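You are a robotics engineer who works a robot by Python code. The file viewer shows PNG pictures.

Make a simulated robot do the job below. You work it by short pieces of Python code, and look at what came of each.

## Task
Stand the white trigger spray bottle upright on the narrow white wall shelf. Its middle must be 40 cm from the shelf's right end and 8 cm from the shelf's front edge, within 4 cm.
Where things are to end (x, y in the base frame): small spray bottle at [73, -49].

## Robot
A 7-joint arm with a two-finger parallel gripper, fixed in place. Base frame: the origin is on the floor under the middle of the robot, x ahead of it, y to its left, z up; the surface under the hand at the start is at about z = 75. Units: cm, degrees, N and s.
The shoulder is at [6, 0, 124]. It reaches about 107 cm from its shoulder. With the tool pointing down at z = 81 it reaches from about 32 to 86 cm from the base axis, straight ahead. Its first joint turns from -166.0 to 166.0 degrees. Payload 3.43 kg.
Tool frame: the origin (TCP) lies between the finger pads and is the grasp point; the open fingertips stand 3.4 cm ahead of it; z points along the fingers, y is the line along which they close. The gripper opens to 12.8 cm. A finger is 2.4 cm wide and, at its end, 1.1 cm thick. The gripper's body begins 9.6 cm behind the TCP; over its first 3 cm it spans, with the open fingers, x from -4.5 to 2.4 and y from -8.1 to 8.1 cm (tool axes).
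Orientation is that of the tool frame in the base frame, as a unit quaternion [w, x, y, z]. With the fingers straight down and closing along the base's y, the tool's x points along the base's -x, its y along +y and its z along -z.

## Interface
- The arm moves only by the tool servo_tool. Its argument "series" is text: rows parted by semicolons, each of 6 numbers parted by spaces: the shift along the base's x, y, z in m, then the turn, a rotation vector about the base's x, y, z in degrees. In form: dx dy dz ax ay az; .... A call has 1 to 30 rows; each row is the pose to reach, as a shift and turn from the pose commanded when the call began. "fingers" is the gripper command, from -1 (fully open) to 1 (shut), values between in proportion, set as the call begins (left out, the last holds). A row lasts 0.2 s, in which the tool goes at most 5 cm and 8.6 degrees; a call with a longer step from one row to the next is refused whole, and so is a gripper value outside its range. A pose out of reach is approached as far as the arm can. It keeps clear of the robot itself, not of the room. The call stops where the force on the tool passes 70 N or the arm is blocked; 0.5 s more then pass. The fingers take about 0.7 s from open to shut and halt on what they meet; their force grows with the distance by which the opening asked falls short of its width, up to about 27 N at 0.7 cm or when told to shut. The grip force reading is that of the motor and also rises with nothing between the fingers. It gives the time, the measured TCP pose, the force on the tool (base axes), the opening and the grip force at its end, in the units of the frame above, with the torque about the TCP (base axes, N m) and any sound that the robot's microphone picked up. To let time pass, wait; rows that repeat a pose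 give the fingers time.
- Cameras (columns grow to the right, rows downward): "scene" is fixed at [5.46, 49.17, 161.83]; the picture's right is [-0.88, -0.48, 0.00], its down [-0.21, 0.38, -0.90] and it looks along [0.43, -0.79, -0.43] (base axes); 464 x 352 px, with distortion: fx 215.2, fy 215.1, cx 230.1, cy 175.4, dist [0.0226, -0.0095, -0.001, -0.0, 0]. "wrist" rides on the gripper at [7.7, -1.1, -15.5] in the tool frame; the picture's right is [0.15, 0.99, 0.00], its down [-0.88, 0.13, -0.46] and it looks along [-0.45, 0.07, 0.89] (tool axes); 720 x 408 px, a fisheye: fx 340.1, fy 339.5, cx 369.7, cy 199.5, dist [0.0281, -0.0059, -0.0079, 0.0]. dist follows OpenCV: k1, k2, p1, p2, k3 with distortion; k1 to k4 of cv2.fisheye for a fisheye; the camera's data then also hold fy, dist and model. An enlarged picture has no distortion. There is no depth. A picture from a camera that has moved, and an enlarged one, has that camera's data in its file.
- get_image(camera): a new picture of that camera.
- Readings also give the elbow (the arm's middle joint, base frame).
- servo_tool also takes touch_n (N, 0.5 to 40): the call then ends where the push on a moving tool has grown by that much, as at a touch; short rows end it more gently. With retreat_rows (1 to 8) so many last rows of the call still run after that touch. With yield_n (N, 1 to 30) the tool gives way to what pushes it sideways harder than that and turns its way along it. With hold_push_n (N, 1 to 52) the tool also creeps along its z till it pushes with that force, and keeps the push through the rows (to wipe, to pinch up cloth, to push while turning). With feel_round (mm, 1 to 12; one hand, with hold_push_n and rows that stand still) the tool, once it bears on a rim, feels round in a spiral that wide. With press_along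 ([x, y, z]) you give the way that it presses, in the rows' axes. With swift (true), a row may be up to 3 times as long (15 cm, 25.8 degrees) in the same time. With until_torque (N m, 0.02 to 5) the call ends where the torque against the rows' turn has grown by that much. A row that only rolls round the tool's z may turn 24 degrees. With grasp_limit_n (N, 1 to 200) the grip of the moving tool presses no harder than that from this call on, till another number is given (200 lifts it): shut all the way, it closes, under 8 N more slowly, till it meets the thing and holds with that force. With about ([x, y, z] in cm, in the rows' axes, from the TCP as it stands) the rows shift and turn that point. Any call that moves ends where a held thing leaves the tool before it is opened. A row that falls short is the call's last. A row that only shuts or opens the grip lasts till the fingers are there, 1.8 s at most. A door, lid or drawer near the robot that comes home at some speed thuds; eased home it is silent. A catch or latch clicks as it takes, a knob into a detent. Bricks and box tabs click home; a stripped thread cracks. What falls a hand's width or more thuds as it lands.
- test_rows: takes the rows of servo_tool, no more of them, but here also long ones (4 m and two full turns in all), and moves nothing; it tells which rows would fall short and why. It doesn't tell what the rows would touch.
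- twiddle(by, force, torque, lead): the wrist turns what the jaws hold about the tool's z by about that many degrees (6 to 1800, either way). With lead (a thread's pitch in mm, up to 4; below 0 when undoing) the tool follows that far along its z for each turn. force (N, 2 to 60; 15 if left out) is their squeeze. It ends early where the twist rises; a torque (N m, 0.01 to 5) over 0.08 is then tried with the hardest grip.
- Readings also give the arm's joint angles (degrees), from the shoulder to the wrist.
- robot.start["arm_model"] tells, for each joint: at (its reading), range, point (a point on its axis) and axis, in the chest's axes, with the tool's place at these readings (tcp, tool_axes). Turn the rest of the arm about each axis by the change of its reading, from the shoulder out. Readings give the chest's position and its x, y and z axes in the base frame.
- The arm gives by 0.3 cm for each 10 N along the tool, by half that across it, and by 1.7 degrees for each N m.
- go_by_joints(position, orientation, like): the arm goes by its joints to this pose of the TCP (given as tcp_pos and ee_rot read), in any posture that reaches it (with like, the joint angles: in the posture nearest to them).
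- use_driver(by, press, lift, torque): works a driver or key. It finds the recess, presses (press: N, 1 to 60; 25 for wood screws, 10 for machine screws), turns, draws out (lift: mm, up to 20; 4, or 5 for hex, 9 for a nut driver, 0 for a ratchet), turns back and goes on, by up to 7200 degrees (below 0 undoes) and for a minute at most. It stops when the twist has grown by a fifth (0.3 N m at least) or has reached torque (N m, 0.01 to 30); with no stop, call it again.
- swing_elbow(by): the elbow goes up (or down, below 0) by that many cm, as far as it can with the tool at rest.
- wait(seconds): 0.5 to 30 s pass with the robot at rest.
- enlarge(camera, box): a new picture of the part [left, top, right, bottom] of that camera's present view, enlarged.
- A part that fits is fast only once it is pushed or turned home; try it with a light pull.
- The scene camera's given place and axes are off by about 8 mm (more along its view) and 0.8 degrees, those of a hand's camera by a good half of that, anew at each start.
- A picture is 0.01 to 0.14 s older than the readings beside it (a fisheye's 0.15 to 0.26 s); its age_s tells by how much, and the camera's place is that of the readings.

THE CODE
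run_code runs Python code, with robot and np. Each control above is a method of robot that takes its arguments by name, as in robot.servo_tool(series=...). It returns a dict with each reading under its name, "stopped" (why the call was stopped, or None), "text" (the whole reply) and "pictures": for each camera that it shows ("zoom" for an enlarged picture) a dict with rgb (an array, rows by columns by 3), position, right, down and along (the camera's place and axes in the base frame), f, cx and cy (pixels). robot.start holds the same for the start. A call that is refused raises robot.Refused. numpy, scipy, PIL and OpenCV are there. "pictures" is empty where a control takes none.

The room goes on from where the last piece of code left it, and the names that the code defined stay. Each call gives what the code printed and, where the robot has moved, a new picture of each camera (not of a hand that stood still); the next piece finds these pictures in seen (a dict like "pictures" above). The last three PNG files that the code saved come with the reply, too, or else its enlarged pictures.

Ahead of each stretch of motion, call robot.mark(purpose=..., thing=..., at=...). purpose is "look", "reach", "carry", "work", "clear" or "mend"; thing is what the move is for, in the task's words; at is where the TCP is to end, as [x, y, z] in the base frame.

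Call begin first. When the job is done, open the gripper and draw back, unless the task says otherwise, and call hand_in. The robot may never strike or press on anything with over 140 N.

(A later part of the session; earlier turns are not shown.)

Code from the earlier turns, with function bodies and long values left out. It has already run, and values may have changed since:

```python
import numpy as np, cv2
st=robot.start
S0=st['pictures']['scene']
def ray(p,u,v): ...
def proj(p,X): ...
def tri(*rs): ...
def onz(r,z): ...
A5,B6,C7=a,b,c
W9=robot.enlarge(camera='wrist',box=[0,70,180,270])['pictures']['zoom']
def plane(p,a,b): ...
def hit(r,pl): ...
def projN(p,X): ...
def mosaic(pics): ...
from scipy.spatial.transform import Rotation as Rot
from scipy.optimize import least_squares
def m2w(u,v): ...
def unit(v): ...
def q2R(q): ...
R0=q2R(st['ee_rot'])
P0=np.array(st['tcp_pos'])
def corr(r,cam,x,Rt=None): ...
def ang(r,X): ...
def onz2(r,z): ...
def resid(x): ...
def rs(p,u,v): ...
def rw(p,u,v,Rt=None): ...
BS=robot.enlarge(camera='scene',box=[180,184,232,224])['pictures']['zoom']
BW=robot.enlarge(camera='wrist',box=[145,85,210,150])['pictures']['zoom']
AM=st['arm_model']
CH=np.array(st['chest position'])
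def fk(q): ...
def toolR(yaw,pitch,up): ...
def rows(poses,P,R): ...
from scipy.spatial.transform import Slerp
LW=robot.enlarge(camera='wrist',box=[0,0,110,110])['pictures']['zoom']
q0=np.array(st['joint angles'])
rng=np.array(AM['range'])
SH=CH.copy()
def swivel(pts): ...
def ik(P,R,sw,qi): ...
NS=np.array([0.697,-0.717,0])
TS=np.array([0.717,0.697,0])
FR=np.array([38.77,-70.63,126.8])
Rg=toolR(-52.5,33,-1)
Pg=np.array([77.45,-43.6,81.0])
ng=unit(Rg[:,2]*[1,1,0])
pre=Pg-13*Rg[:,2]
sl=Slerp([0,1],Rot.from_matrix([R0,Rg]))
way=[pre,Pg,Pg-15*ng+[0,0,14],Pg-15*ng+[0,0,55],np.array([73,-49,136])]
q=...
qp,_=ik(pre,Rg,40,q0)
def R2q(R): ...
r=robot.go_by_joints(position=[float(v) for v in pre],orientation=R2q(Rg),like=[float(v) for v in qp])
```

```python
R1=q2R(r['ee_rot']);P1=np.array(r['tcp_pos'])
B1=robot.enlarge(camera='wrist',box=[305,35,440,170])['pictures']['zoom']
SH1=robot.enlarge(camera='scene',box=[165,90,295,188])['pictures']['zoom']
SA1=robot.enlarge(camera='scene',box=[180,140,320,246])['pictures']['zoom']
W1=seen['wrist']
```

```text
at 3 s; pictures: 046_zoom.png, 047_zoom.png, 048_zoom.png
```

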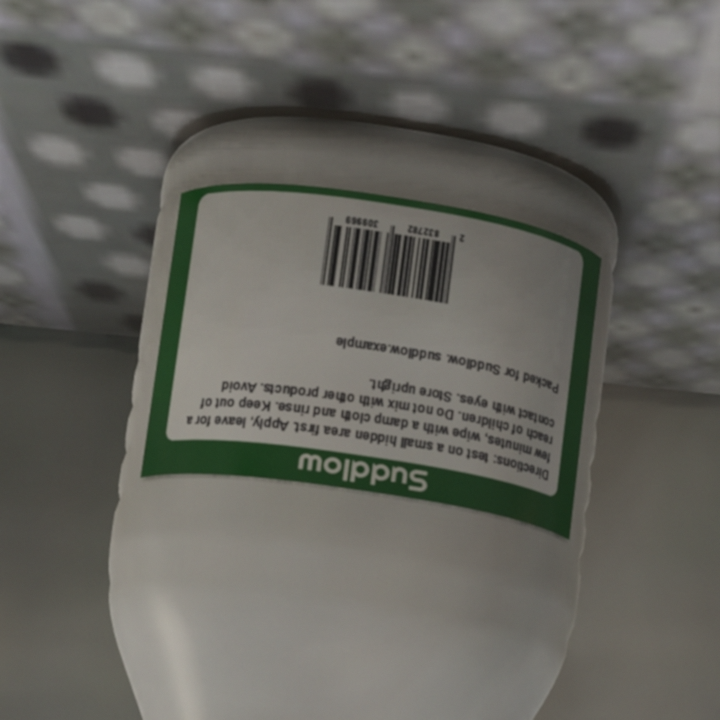

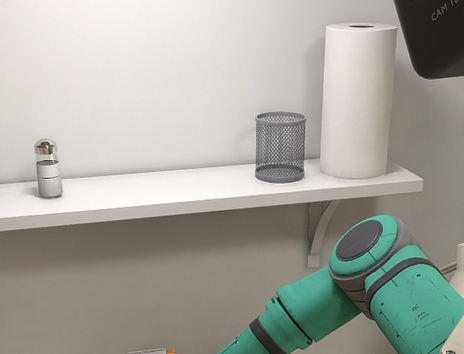

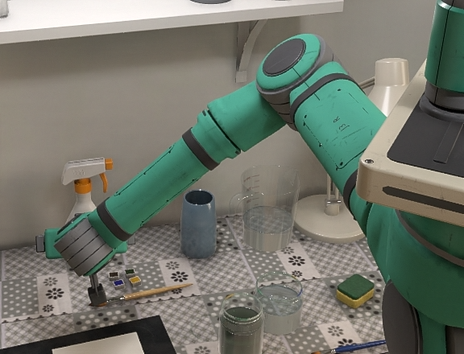

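```python
obs=[((183,245),(571,457),(569,539)),((282,236),(381,224),(141,477)),((187,300),(655,419),(601,259)),((285,291),(481,198),(181,193))]
L=[tri(rs(BS,*a),rw(BW,*b),rw(B1,*c,R1)) for a,b,c in obs]
L2=[tri(rw(BW,*b),rw(B1,*c,R1)) for a,b,c in obs]
for LL in (L,L2):
    for l in LL: print(l)
    for i in (0,2):
        d=LL[i][0]-LL[i+1][0];print(np.degrees(np.arctan2(d[1],d[0])),np.linalg.norm(d),(LL[i][0]+LL[i+1][0])/2)
print('collar',tri(rs(BS,223,104),rw(BW,190,463),rw(W1,354,260,R1)))
print('dots',tri(rw(BW,705,377),rw(B1,610,131,R1)),tri(rw(BW,446,142),rw(B1,88,110,R1)),tri(rw(BW,459,89),rw(B1,30,58,R1)))
for nm,uv in [('cup',(279,175)),('shaker',(50,194)),('roll',(353,171)),('FR',(423,179))]:
    p=onz(rs(SH1,*uv),126.8);print(nm,p,(p-FR)@TS,(p-FR)@NS)
print('target px',proj(SH1,[73,-49,126.8]))
o,d=rw(W1,17,257,R1);print([ (o+d*s).round(0) for s in (55,60,65,70)])
o,d=rw(W1,0,272,R1);print([ (o+d*s).round(0) for s in (55,60,65,70)])
```

```text
(array([ 79.46, -40.38,  81.6 ]), [0.04, 0.02, 0.02])
(array([ 73.81, -44.77,  81.59]), [0.07, 0.06, 0.02])
(array([ 79.55, -40.44,  76.62]), [0.04, 0.02, 0.02])
(array([ 73.84, -44.8 ,  76.62]), [0.08, 0.08, 0.02])
37.846890601369594 7.15504716965583 [ 76.635 -42.575  81.595]
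37.36436453598685 7.184267533993979 [ 76.695 -42.62   76.62 ]
(array([ 79.48, -40.38,  81.62]), [0.01, 0.01])
(array([ 73.83, -44.73,  81.61]), [0.03, 0.03])
(array([ 79.56, -40.43,  76.64]), [0.01, 0.01])
(array([ 73.86, -44.75,  76.65]), [0.04, 0.04])
37.59308787150471 7.130575011876673 [ 76.655 -42.555  81.615]
37.158296784896926 7.152097594412428 [ 76.71  -42.59   76.645]
collar (array([ 77.45, -43.62,  92.35]), [0.02, 0.06, 0.04])
dots (array([ 78.51, -39.57,  75.13]), [0.02, 0.02]) (array([ 72.79, -46.4 ,  75.1 ]), [0.02, 0.02]) (array([ 71.26, -45.79,  75.17]), [0.0, 0.0])
cup [ 60.79 -62.7  126.8 ] 21.31554999999999 9.662130000000001
shaker [ 87.51 -36.5  126.8 ] 58.735189999999996 9.500570000000007
roll [ 50.84 -70.75 126.8 ] 8.570549999999997 8.498830000000003
FR [ 39.05 -71.69 126.8 ] -0.5380600000000059 0.9551799999999975
target px [155.5282543  182.73289738]
[array([ 45., -74., 101.]), array([ 44., -79., 101.]), array([ 42., -84., 102.]), array([ 41., -89., 103.])]
[array([ 42., -73., 103.]), array([ 41., -78., 104.]), array([ 39., -82., 105.]), array([ 38., -87., 106.])]
at 3 s; pictures: none, as the robot has not moved
```

```python
Pg=np.array([77.45,-43.6,81.2])
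def ease(n): s=np.linspace(0,1,n+1)[1:];return 3*s**2-2*s**3
poses=[(pre+(Pg-pre)*s,Rg) for s in ease(7)]
r=robot.servo_tool(series=rows(poses,pre,Rg),fingers=-1)
print(r['text'])
if r['stopped'] is None and np.linalg.norm(np.array(r['tcp_pos'])-Pg)<0.5 and np.linalg.norm(r['wrist_force'])<3:
    r=robot.servo_tool(series='0 0 0 0 0 0',fingers=1,grasp_limit_n=22)
    print(r['text'])
```

```text
time_s: 4.6
tcp_pos: [77.43, -43.72, 81.19]
ee_rot: [0.427, 0.39, 0.788, -0.212]
wrist_force: [-0.5, -0.2, -1.4]
torque: [-0.01, 0.01, 0.01]
finger_gap: 12.77
grasp_force: 0.0
joint angles: [55.2, 83.2, -124.1, 72.8, 24.1, -58.0, 113.0]
elbow: [33.5, -33.35, 116.68]
joints allow a turn about the tool's z of: [130.0, -300.0]
chest position: [6.1, 0.02, 123.95]
chest axes: [[1.0, 0.0, 0.0], [0.0, 1.0, 0.0001], [0.0, -0.0001, 1.0]]
time_s: 6.1
tcp_pos: [77.41, -43.75, 81.2]
ee_rot: [0.428, 0.39, 0.787, -0.211]
wrist_force: [-0.8, 0.1, 0.9]
mean force: [-0.24, 0.03, 0.31]
torque: [0.01, -0.07, -0.04]
finger_gap: 8.03
grasp_force: 20.6
joint angles: [54.9, 83.7, -125.0, 72.9, 24.4, -57.7, 113.8]
elbow: [33.12, -33.2, 117.03]
joints allow a turn about the tool's z of: [130.0, -300.0]
chest position: [6.1, 0.02, 123.95]
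chest axes: [[1.0, 0.0, 0.0001], [0.0, 1.0, 0.0001], [-0.0001, -0.0001, 1.0]]
at 6 s; pictures: scene, wrist
```

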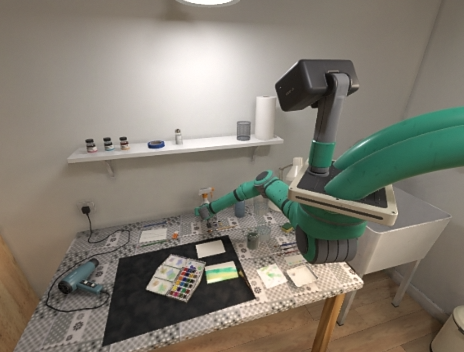

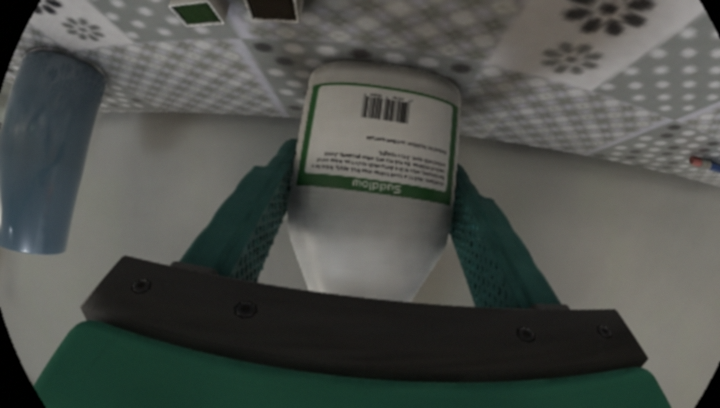

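```python
Wg=seen['wrist'];rg=r
G1=robot.enlarge(camera='wrist',box=[280,40,480,240])['pictures']['zoom']
LS2=robot.enlarge(camera='scene',box=[250,145,330,206])['pictures']['zoom']
print(swivel(fk(np.array(r['joint angles']))[2]))
```

```text
26.773538274271328
at 6 s; pictures: 052_zoom.png, 053_zoom.png
```

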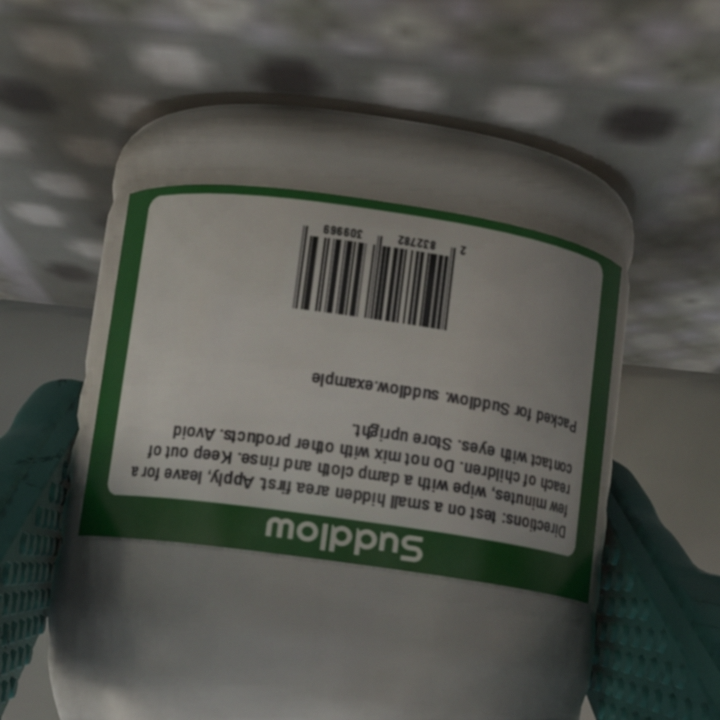

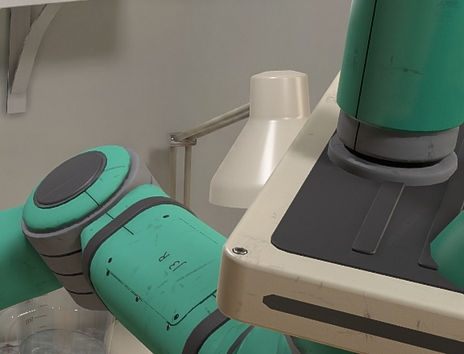

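```python
J=tri(rs(LS2,181,140),rw(W1,17,257,R1));print(J)
o,d1=rw(W1,17,257,R1);_,d2=rw(W1,0,273,R1);pl=(o,unit(np.cross(d1,d2)))
print(hit(rs(LS2,248,110),pl),hit(rs(LS2,278,97),pl))
for z in (108,111,114,117,120): print(onz(rs(LS2,280,74),z))
print('base',tri(rs(SA1,334,205),rw(LW,285,395)),tri(rs(SA1,333,198),rw(LW,255,378)))
from scipy.interpolate import splprep,splev
Pt=np.array([73.0,-48.8,126.8+6.1]);Rt=toolR(-46,33,-1)
above=Pt+[0,0,3.0]
def tn(t_,n_,z): return np.r_[(FR+TS*t_+NS*n_)[:2],z]
print((Pg-FR)@TS,(Pg-FR)@NS,(Pt-FR)@TS,(Pt-FR)@NS)
from scipy.interpolate import BSpline
def bpath(ctrl,N=600,k=3):
    ctrl=np.array(ctrl);m=len(ctrl);kn=np.r_[np.zeros(k),np.linspace(0,1,m-k+1),np.ones(k)]
    P=BSpline(kn,ctrl,k)(np.linspace(0,1,N));s=np.r_[0,np.cumsum(np.linalg.norm(np.diff(P,axis=0),axis=1))];return P,s
def sample(P,s,vmax=4.2,acc=1.2):
    for n_ in range(2,60):
        v=np.minimum(vmax,acc*np.minimum(np.arange(1,n_+1)-0.3,np.arange(n_,0,-1)-0.3))
        if v.sum()>=s[-1]: break
    c=np.cumsum(v)/v.sum()*s[-1]
    return np.stack([np.interp(c,s,P[:,i]) for i in range(3)],1),c/s[-1]
ctrl=[Pg,Pg+[0,0,6],tn(46.5,-2,95),tn(46,-9,106),tn(44,-9,125),tn(42,-8.5,139),tn(40.3,0,139),above]
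Pp,s=bpath(ctrl);pts_,fr=sample(Pp,s)
sl=Slerp([0,1],Rot.from_matrix([Rg,Rt]))
poses=[(p,sl(min(f,1)).as_matrix()) for p,f in zip(pts_,fr)]
q=np.array(r['joint angles'])
for p,R in poses:
    qa,_=ik(p,R,5,q);qb,_=ik(p,R,20,q);q=qa
    print(p.round(1),'n',round((p-FR)@NS,1),'top',round(p[2]+16.6,1),'bot',round(p[2]-6.1,1),fk(qa)[2][3].round(0),fk(qb)[2][3].round(0),qa.round(0))
print(len(poses),robot.test_rows(series=rows(poses,Pg,Rg))['text'])
```

```text
(array([ 42.07, -84.21, 102.43]), [0.03, 0.03])
[ 32.7  -74.59 111.66] [ 29.09 -70.78 115.2 ]
[ 34.21 -96.49 108.  ]
[ 32.65 -88.5  111.  ]
[ 31.1 -80.5 114. ]
[ 29.54 -72.5  117.  ]
[ 27.99 -64.5  120.  ]
base (array([ 39.44, -80.89,  78.41]), [0.69, 0.69]) (array([ 39.36, -80.34,  80.98]), [0.15, 0.15])
46.57346999999999 7.579450000000004 39.758419999999994 8.206199999999997
[ 77.4 -43.6  82. ] n 7.5 top 98.6 bot 75.9 [ 29. -34. 110.] [ 32. -34. 115.] [  61.   73. -108.   74.   15.  -63.   99.]
[ 77.2 -43.4  84. ] n 7.2 top 100.6 bot 77.9 [ 29. -35. 111.] [ 32. -35. 117.] [  62.   75. -107.   77.   16.  -64.   98.]
[ 76.4 -42.5  86.8] n 6.1 top 103.4 bot 80.7 [ 28. -36. 113.] [ 31. -36. 119.] [  64.   77. -107.   82.   18.  -67.   97.]
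[ 74.7 -40.9  90.2] n 3.7 top 106.8 bot 84.1 [ 27. -37. 115.] [ 29. -37. 121.] [  66.   80. -106.   90.   19.  -72.   97.]
[ 72.8 -38.9  93.1] n 0.9 top 109.7 bot 87.0 [ 26. -38. 117.] [ 28. -38. 124.] [  68.   82. -105.   97.   21.  -76.   98.]
[ 70.8 -37.   96.1] n -1.8 top 112.7 bot 90.0 [ 25. -39. 118.] [ 27. -38. 126.] [  70.   84. -104.  104.   23.  -80.   98.]
[ 68.9 -35.3  99.3] n -4.3 top 115.9 bot 93.2 [ 24. -40. 120.] [ 26. -39. 128.] [  71.   86. -102.  109.   25.  -84.   98.]
[ 67.4 -34.  102.8] n -6.3 top 119.4 bot 96.7 [ 23. -40. 122.] [ 25. -39. 130.] [  73.   89. -100.  114.   28.  -87.   98.]
[ 66.3 -33.2 106.6] n -7.7 top 123.2 bot 100.5 [ 22. -41. 125.] [ 23. -39. 133.] [ 74.  92. -96. 117.  32. -89.  97.]
[ 65.5 -32.9 110.6] n -8.4 top 127.2 bot 104.5 [ 21. -41. 127.] [ 22. -39. 135.] [ 75.  94. -93. 119.  36. -91.  96.]
[ 65.  -32.9 114.6] n -8.8 top 131.2 bot 108.5 [ 21. -41. 129.] [ 21. -39. 138.] [ 76.  97. -89. 120.  40. -91.  94.]
[ 64.5 -33.1 118.6] n -8.9 top 135.2 bot 112.5 [ 20. -41. 132.] [ 19. -38. 140.] [ 77. 100. -85. 119.  44. -92.  91.]
[ 64.2 -33.4 122.7] n -8.9 top 139.3 bot 116.6 [ 19. -40. 134.] [ 18. -38. 142.] [ 78. 102. -81. 118.  48. -91.  89.]
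[ 63.9 -33.8 126.7] n -8.9 top 143.3 bot 120.6 [ 18. -40. 136.] [ 16. -37. 144.] [ 79. 105. -77. 117.  52. -91.  86.]
[ 63.7 -34.4 130.7] n -8.6 top 147.3 bot 124.6 [ 17. -40. 138.] [ 15. -37. 146.] [ 79. 108. -74. 114.  56. -91.  82.]
[ 63.8 -35.5 134.6] n -7.7 top 151.2 bot 128.5 [ 17. -39. 140.] [ 14. -36. 147.] [ 80. 110. -71. 110.  59. -89.  78.]
[ 64.9 -37.9 137.6] n -5.2 top 154.2 bot 131.5 [ 17. -38. 142.] [ 14. -35. 148.] [ 80. 112. -71. 104.  62. -87.  74.]
[ 67.  -41.2 138.3] n -1.4 top 154.9 bot 132.2 [ 17. -38. 142.] [ 15. -35. 148.] [ 79. 112. -73.  98.  62. -82.  69.]
[ 69.4 -44.4 137.7] n 2.6 top 154.3 bot 131.6 [ 19. -38. 141.] [ 17. -35. 147.] [ 77. 112. -75.  91.  61. -78.  66.]
[ 71.3 -46.8 136.8] n 5.6 top 153.4 bot 130.7 [ 20. -38. 140.] [ 18. -35. 146.] [ 76. 111. -77.  87.  61. -75.  63.]
[ 72.5 -48.2 136.2] n 7.4 top 152.8 bot 130.1 [ 21. -38. 140.] [ 19. -35. 146.] [ 75. 111. -79.  83.  61. -73.  61.]
[ 73.  -48.8 135.9] n 8.2 top 152.5 bot 129.8 [ 21. -38. 140.] [ 20. -35. 145.] [ 74. 110. -79.  82.  61. -72.  61.]
22 every row is in reach
at 6 s; pictures: scene, wrist
```

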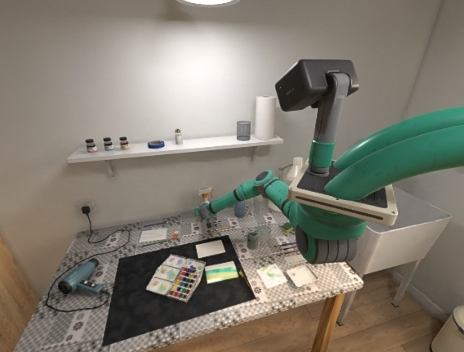

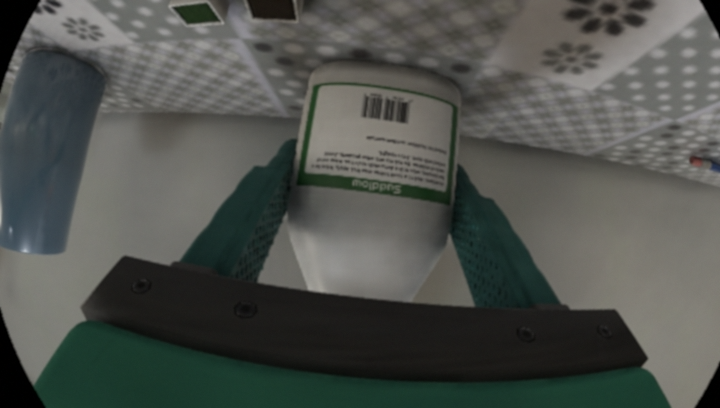

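```python
robot.mark(purpose='carry',thing='white trigger spray bottle',at=[float(v) for v in Pt])
r=robot.servo_tool(series=rows(poses,Pg,Rg))
print(r['text'])
G2=robot.enlarge(camera='wrist',box=[280,40,480,240])['pictures']['zoom']
SH2=robot.enlarge(camera='scene',box=[165,90,255,158])['pictures']['zoom']
```

```text
time_s: 11.0
tcp_pos: [73.01, -48.8, 135.73]
ee_rot: [0.438, 0.345, 0.809, -0.186]
wrist_force: [-0.4, 0.7, -4.9]
torque: [-0.01, -0.03, 0.04]
finger_gap: 8.03
grasp_force: 21.0
joint angles: [72.1, 104.3, -71.9, 81.8, 54.3, -77.9, 56.9]
elbow: [22.43, -38.6, 135.72]
joints allow a turn about the tool's z of: [200.0, -120.0]
chest position: [6.11, 0.01, 123.95]
chest axes: [[1.0, 0.0, 0.0], [0.0, 1.0, 0.0002], [0.0, -0.0002, 1.0]]
at 11 s; pictures: scene, wrist, 057_zoom.png, 058_zoom.png
```

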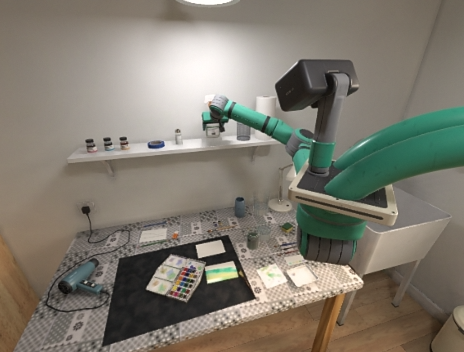

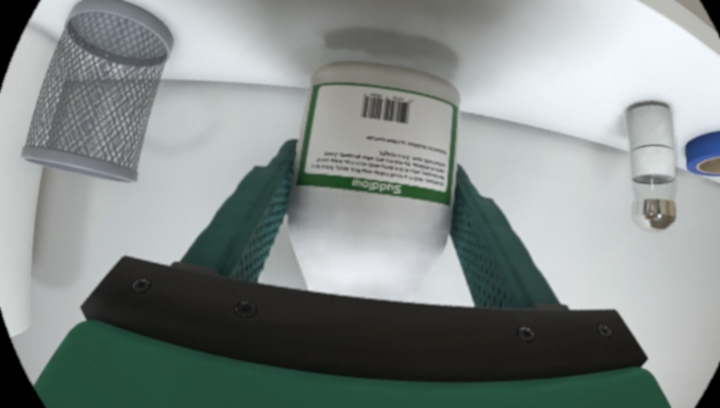

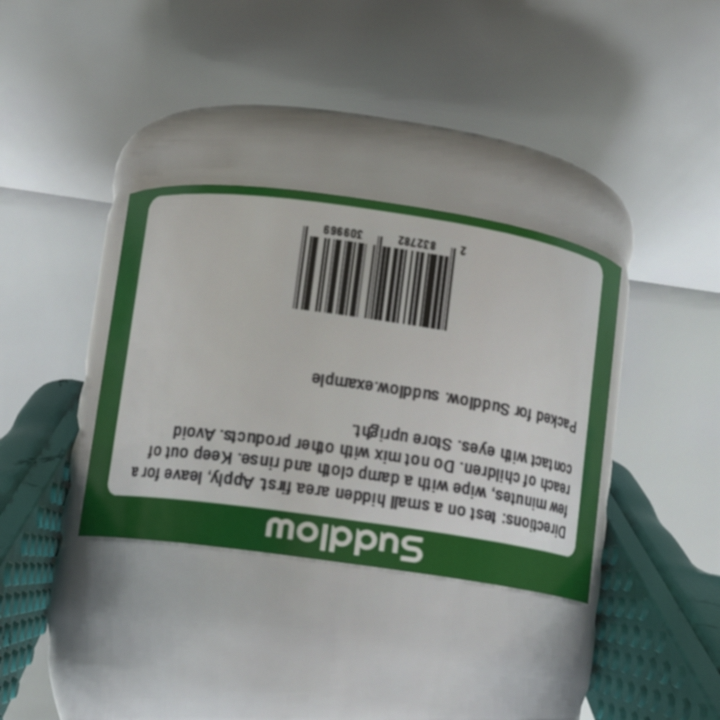

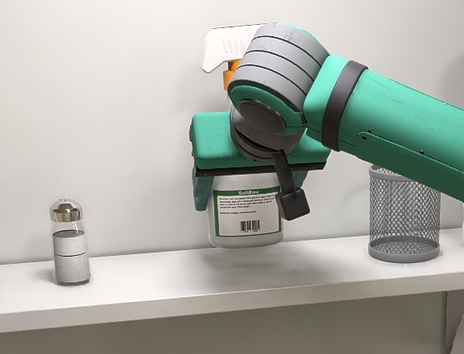

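```python
R2=q2R(r['ee_rot']);W2=seen['wrist']
o,d1=rs(SH2,0,265);_,d2=rs(SH2,368,237);pb=(o,unit(np.cross(d1,d2)))
for uv in [(0,187),(719,294)]:
    h=hit(rw(G2,*uv,R2),pb);print('back',h,(h-FR)@NS)
o,d1=rs(SH2,0,313);_,d2=rs(SH2,463,272);pf=(o,unit(np.cross(d1,d2)))
for uv in [(640,1),(690,33)]:
    h=hit(rw(W2,*uv,R2),pf);print('front',h,(h-FR)@NS)
print('shaker',tri(rs(SH2,66,211),rw(W2,655,214,R2)),tri(rs(SH2,73,284),rw(W2,648,100,R2)))
print('cup',tri(rs(SH2,404,250),rw(W2,121,30,R2)))
print('label',tri(rs(SH2,213,191),rw(G2,587,602,R2)),tri(rs(SH2,278,186),rw(G2,80,535,R2)))
Rrel=R2@q2R(rg['ee_rot']).T;print('tilt',np.degrees(np.arccos(min(1,Rrel[2,2]))))
```

```text
back [ 73.94 -62.15 126.34] 18.433329999999998
back [ 86.5  -49.02 126.56] 17.773440000000004
front [ 74.1  -35.8  126.97] -0.34810000000000524
front [ 76.85 -33.08 126.98] -0.3815900000000039
shaker (array([ 86.09, -35.22, 134.64]), [0.0, 0.0]) (array([ 86.24, -35.28, 126.57]), [0.21, 0.21])
cup (array([ 60.18, -61.52, 127.2 ]), [0.17, 0.17])
label (array([ 74.61, -45.29, 135.98]), [0.1, 0.1]) (array([ 69.28, -49.82, 136.11]), [0.12, 0.12])
tilt 0.19874220006351137
at 11 s; pictures: none, as the robot has not moved
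```

```python
dz=[0.5,1.0,1.5,1.9,2.2]+list(np.arange(2.4,4.01,0.2))
r=robot.servo_tool(series='; '.join('0 0 %.4f 0 0 0'%(-d/100) for d in dz),touch_n=3)
print(r['text'])
G3=robot.enlarge(camera='wrist',box=[280,40,480,240])['pictures']['zoom']
SH3=robot.enlarge(camera='scene',box=[185,105,245,150])['pictures']['zoom']
```

```text
time_s: 13.4
tcp_pos: [73.03, -48.62, 133.33]
ee_rot: [0.437, 0.346, 0.809, -0.187]
wrist_force: [-0.3, -0.9, -3.1]
torque: [0.07, -0.04, 0.03]
finger_gap: 8.03
grasp_force: 20.7
joint angles: [72.7, 102.5, -73.1, 84.2, 52.5, -77.5, 58.9]
elbow: [22.38, -39.13, 134.7]
joints allow a turn about the tool's z of: [210.0, -120.0]
chest position: [6.11, 0.01, 123.95]
chest axes: [[1.0, 0.0, 0.0], [0.0, 1.0, 0.0001], [0.0, -0.0001, 1.0]]
stopped in row 10: the force on the tool changed by as much as was asked; the commanded pose now lies on the row's line, as far along as the tool got
at 13 s; pictures: scene, wrist, 061_zoom.png, 062_zoom.png
```

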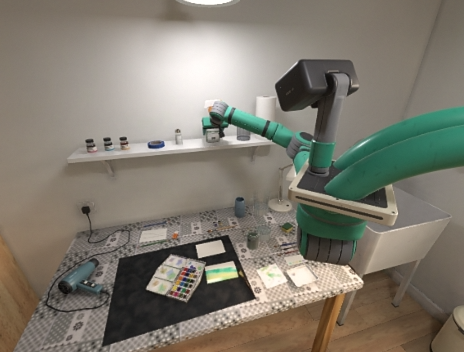

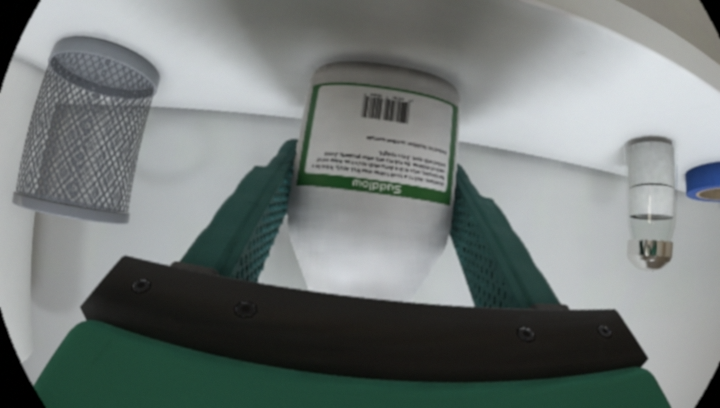

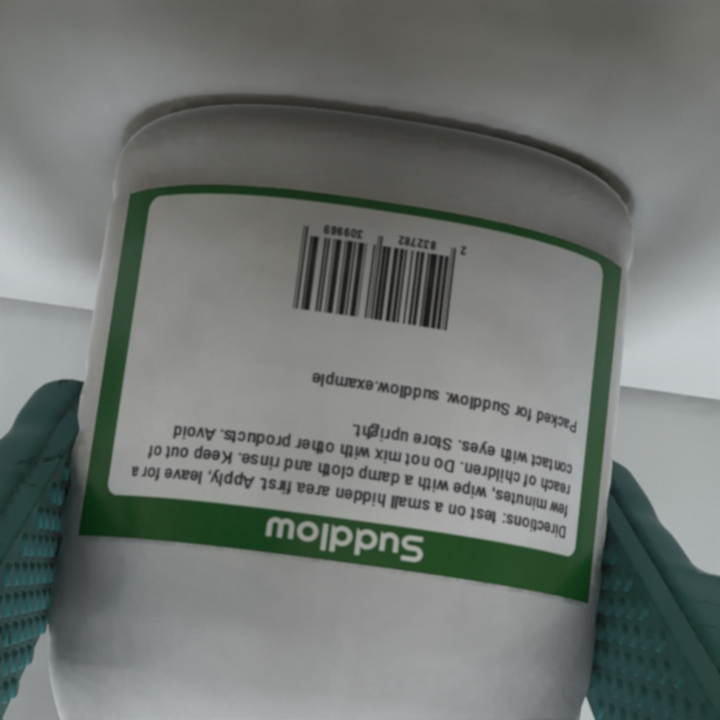

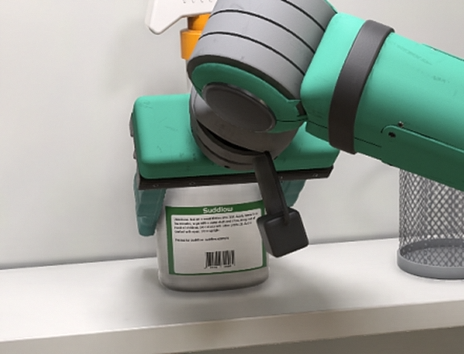

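```python
P3=np.array(r['tcp_pos']);back=P3-18*Rt[:,2]
robot.mark(purpose='clear',thing='white trigger spray bottle',at=[float(v) for v in back])
r=robot.servo_tool(series='0 0 0 0 0 0',fingers=-1)
print(r['text'])
if r['finger_gap']>12:
    r=robot.servo_tool(series=rows([(P3+(back-P3)*s,Rt) for s in ease(7)],P3,Rt))
    print(r['text'])
SH4=robot.enlarge(camera='scene',box=[165,80,295,178])['pictures']['zoom']
G4=robot.enlarge(camera='wrist',box=[300,30,450,180])['pictures']['zoom']
SH5=robot.enlarge(camera='scene',box=[175,90,250,147])['pictures']['zoom']
```

```text
time_s: 14.3
tcp_pos: [73.02, -48.66, 133.36]
ee_rot: [0.438, 0.345, 0.809, -0.187]
wrist_force: [0.6, -0.4, 0.1]
mean force: [0.03, 0.27, -1.25]
torque: [-0.02, -0.03, -0.02]
finger_gap: 12.81
grasp_force: 0.1
joint angles: [72.8, 102.4, -73.1, 84.2, 52.4, -77.4, 58.9]
elbow: [22.33, -38.93, 134.37]
joints allow a turn about the tool's z of: [210.0, -120.0]
chest position: [6.1, 0.02, 123.95]
chest axes: [[1.0, 0.0, 0.0001], [0.0, 1.0, 0.0001], [-0.0001, -0.0001, 1.0]]
time_s: 16.2
tcp_pos: [62.45, -37.83, 142.97]
ee_rot: [0.438, 0.345, 0.809, -0.185]
wrist_force: [-0.4, 0.3, -1.0]
torque: [0.0, 0.01, -0.02]
finger_gap: 12.81
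grasp_force: 0.0
joint angles: [80.0, 110.2, -61.3, 102.6, 62.4, -93.0, 66.5]
elbow: [16.52, -38.8, 140.96]
joints allow a turn about the tool's z of: [120.0, -60.0]
chest position: [6.1, 0.03, 123.95]
chest axes: [[1.0, 0.0, 0.0001], [0.0, 1.0, 0.0], [-0.0001, 0.0, 1.0]]
at 16 s; pictures: scene, wrist, 066_zoom.png, 067_zoom.png, 068_zoom.png
```

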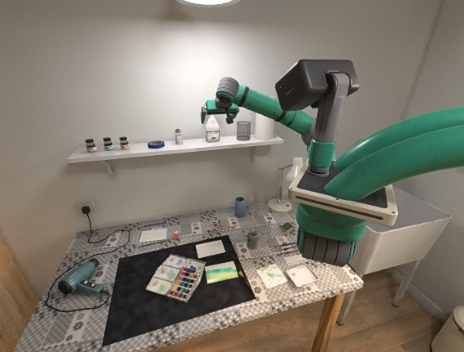

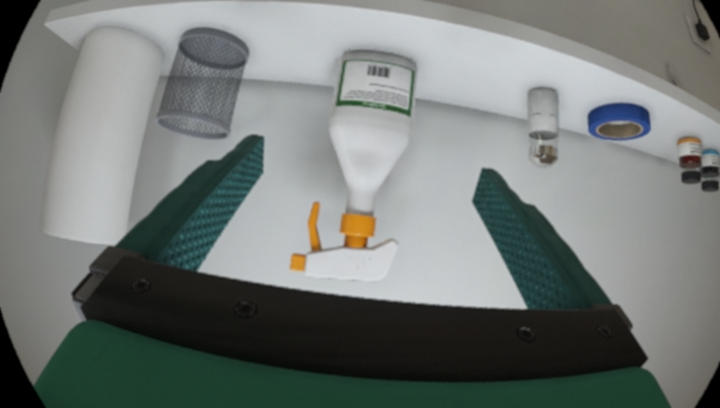

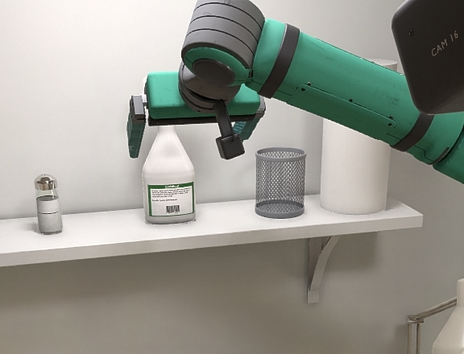

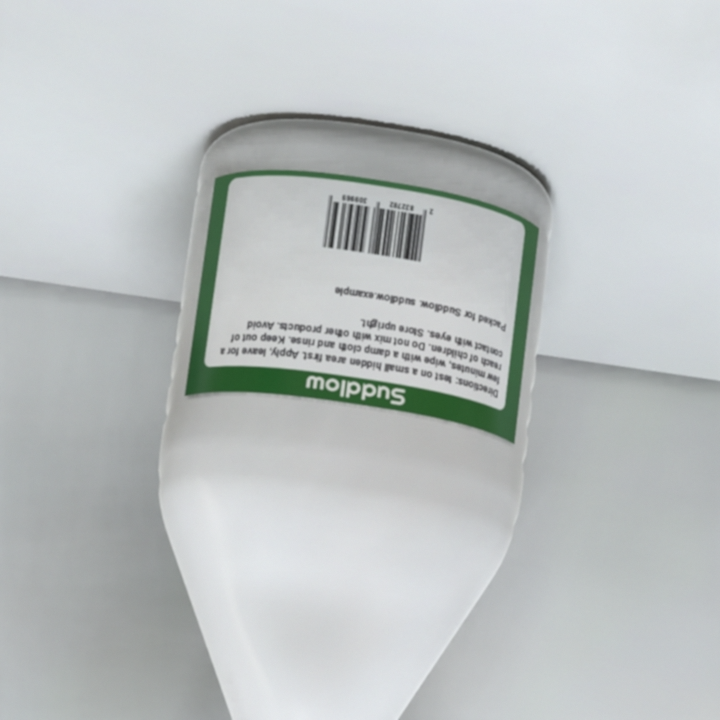

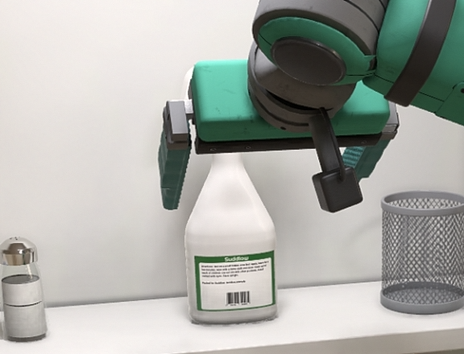

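```python
R4=q2R(r['ee_rot']);W4=seen['wrist'];R3=R4
Ls=[tri(rw(G3,*a,R3),rw(G4,*b,R4))[0] for a,b in [((587,602),(514,443)),((80,535),(185,395)),((621,267),(539,226)),((130,194),(216,177))]]
print(Ls)
zs=127.2
fr=onz(rw(W4,46,26,R4),zs);f2=onz(rw(W4,560,48,R4),zs);fl=onz(rs(A5,60,229),zs)
print(fr,onz(rs(SH4,423,214),zs),f2,fl)
T=unit(fl-fr);N=np.array([T[1],-T[0],0])
c=np.mean(Ls,0)+1.25*N
print('centre',c,'from right end',(c-fr)@T,'from front',(c-f2)@N)
```

```text
[array([ 74.64, -44.94, 133.65]), array([ 69.63, -49.96, 133.62]), array([ 74.44, -44.79, 128.85]), array([ 69.52, -49.82, 128.78])]
[ 39.44 -71.01 127.2 ] [ 38.78 -70.67 127.2 ] [ 77.57 -31.2  127.2 ] [115.96   6.38 127.2 ]
centre [ 72.94636556 -48.25637315 131.225     ] from right end 39.7382082640163 from front 8.704479145249474
at 16 s; pictures: none, as the robot has not moved
```

Request:
hand_in()

```text
Handed in.
```

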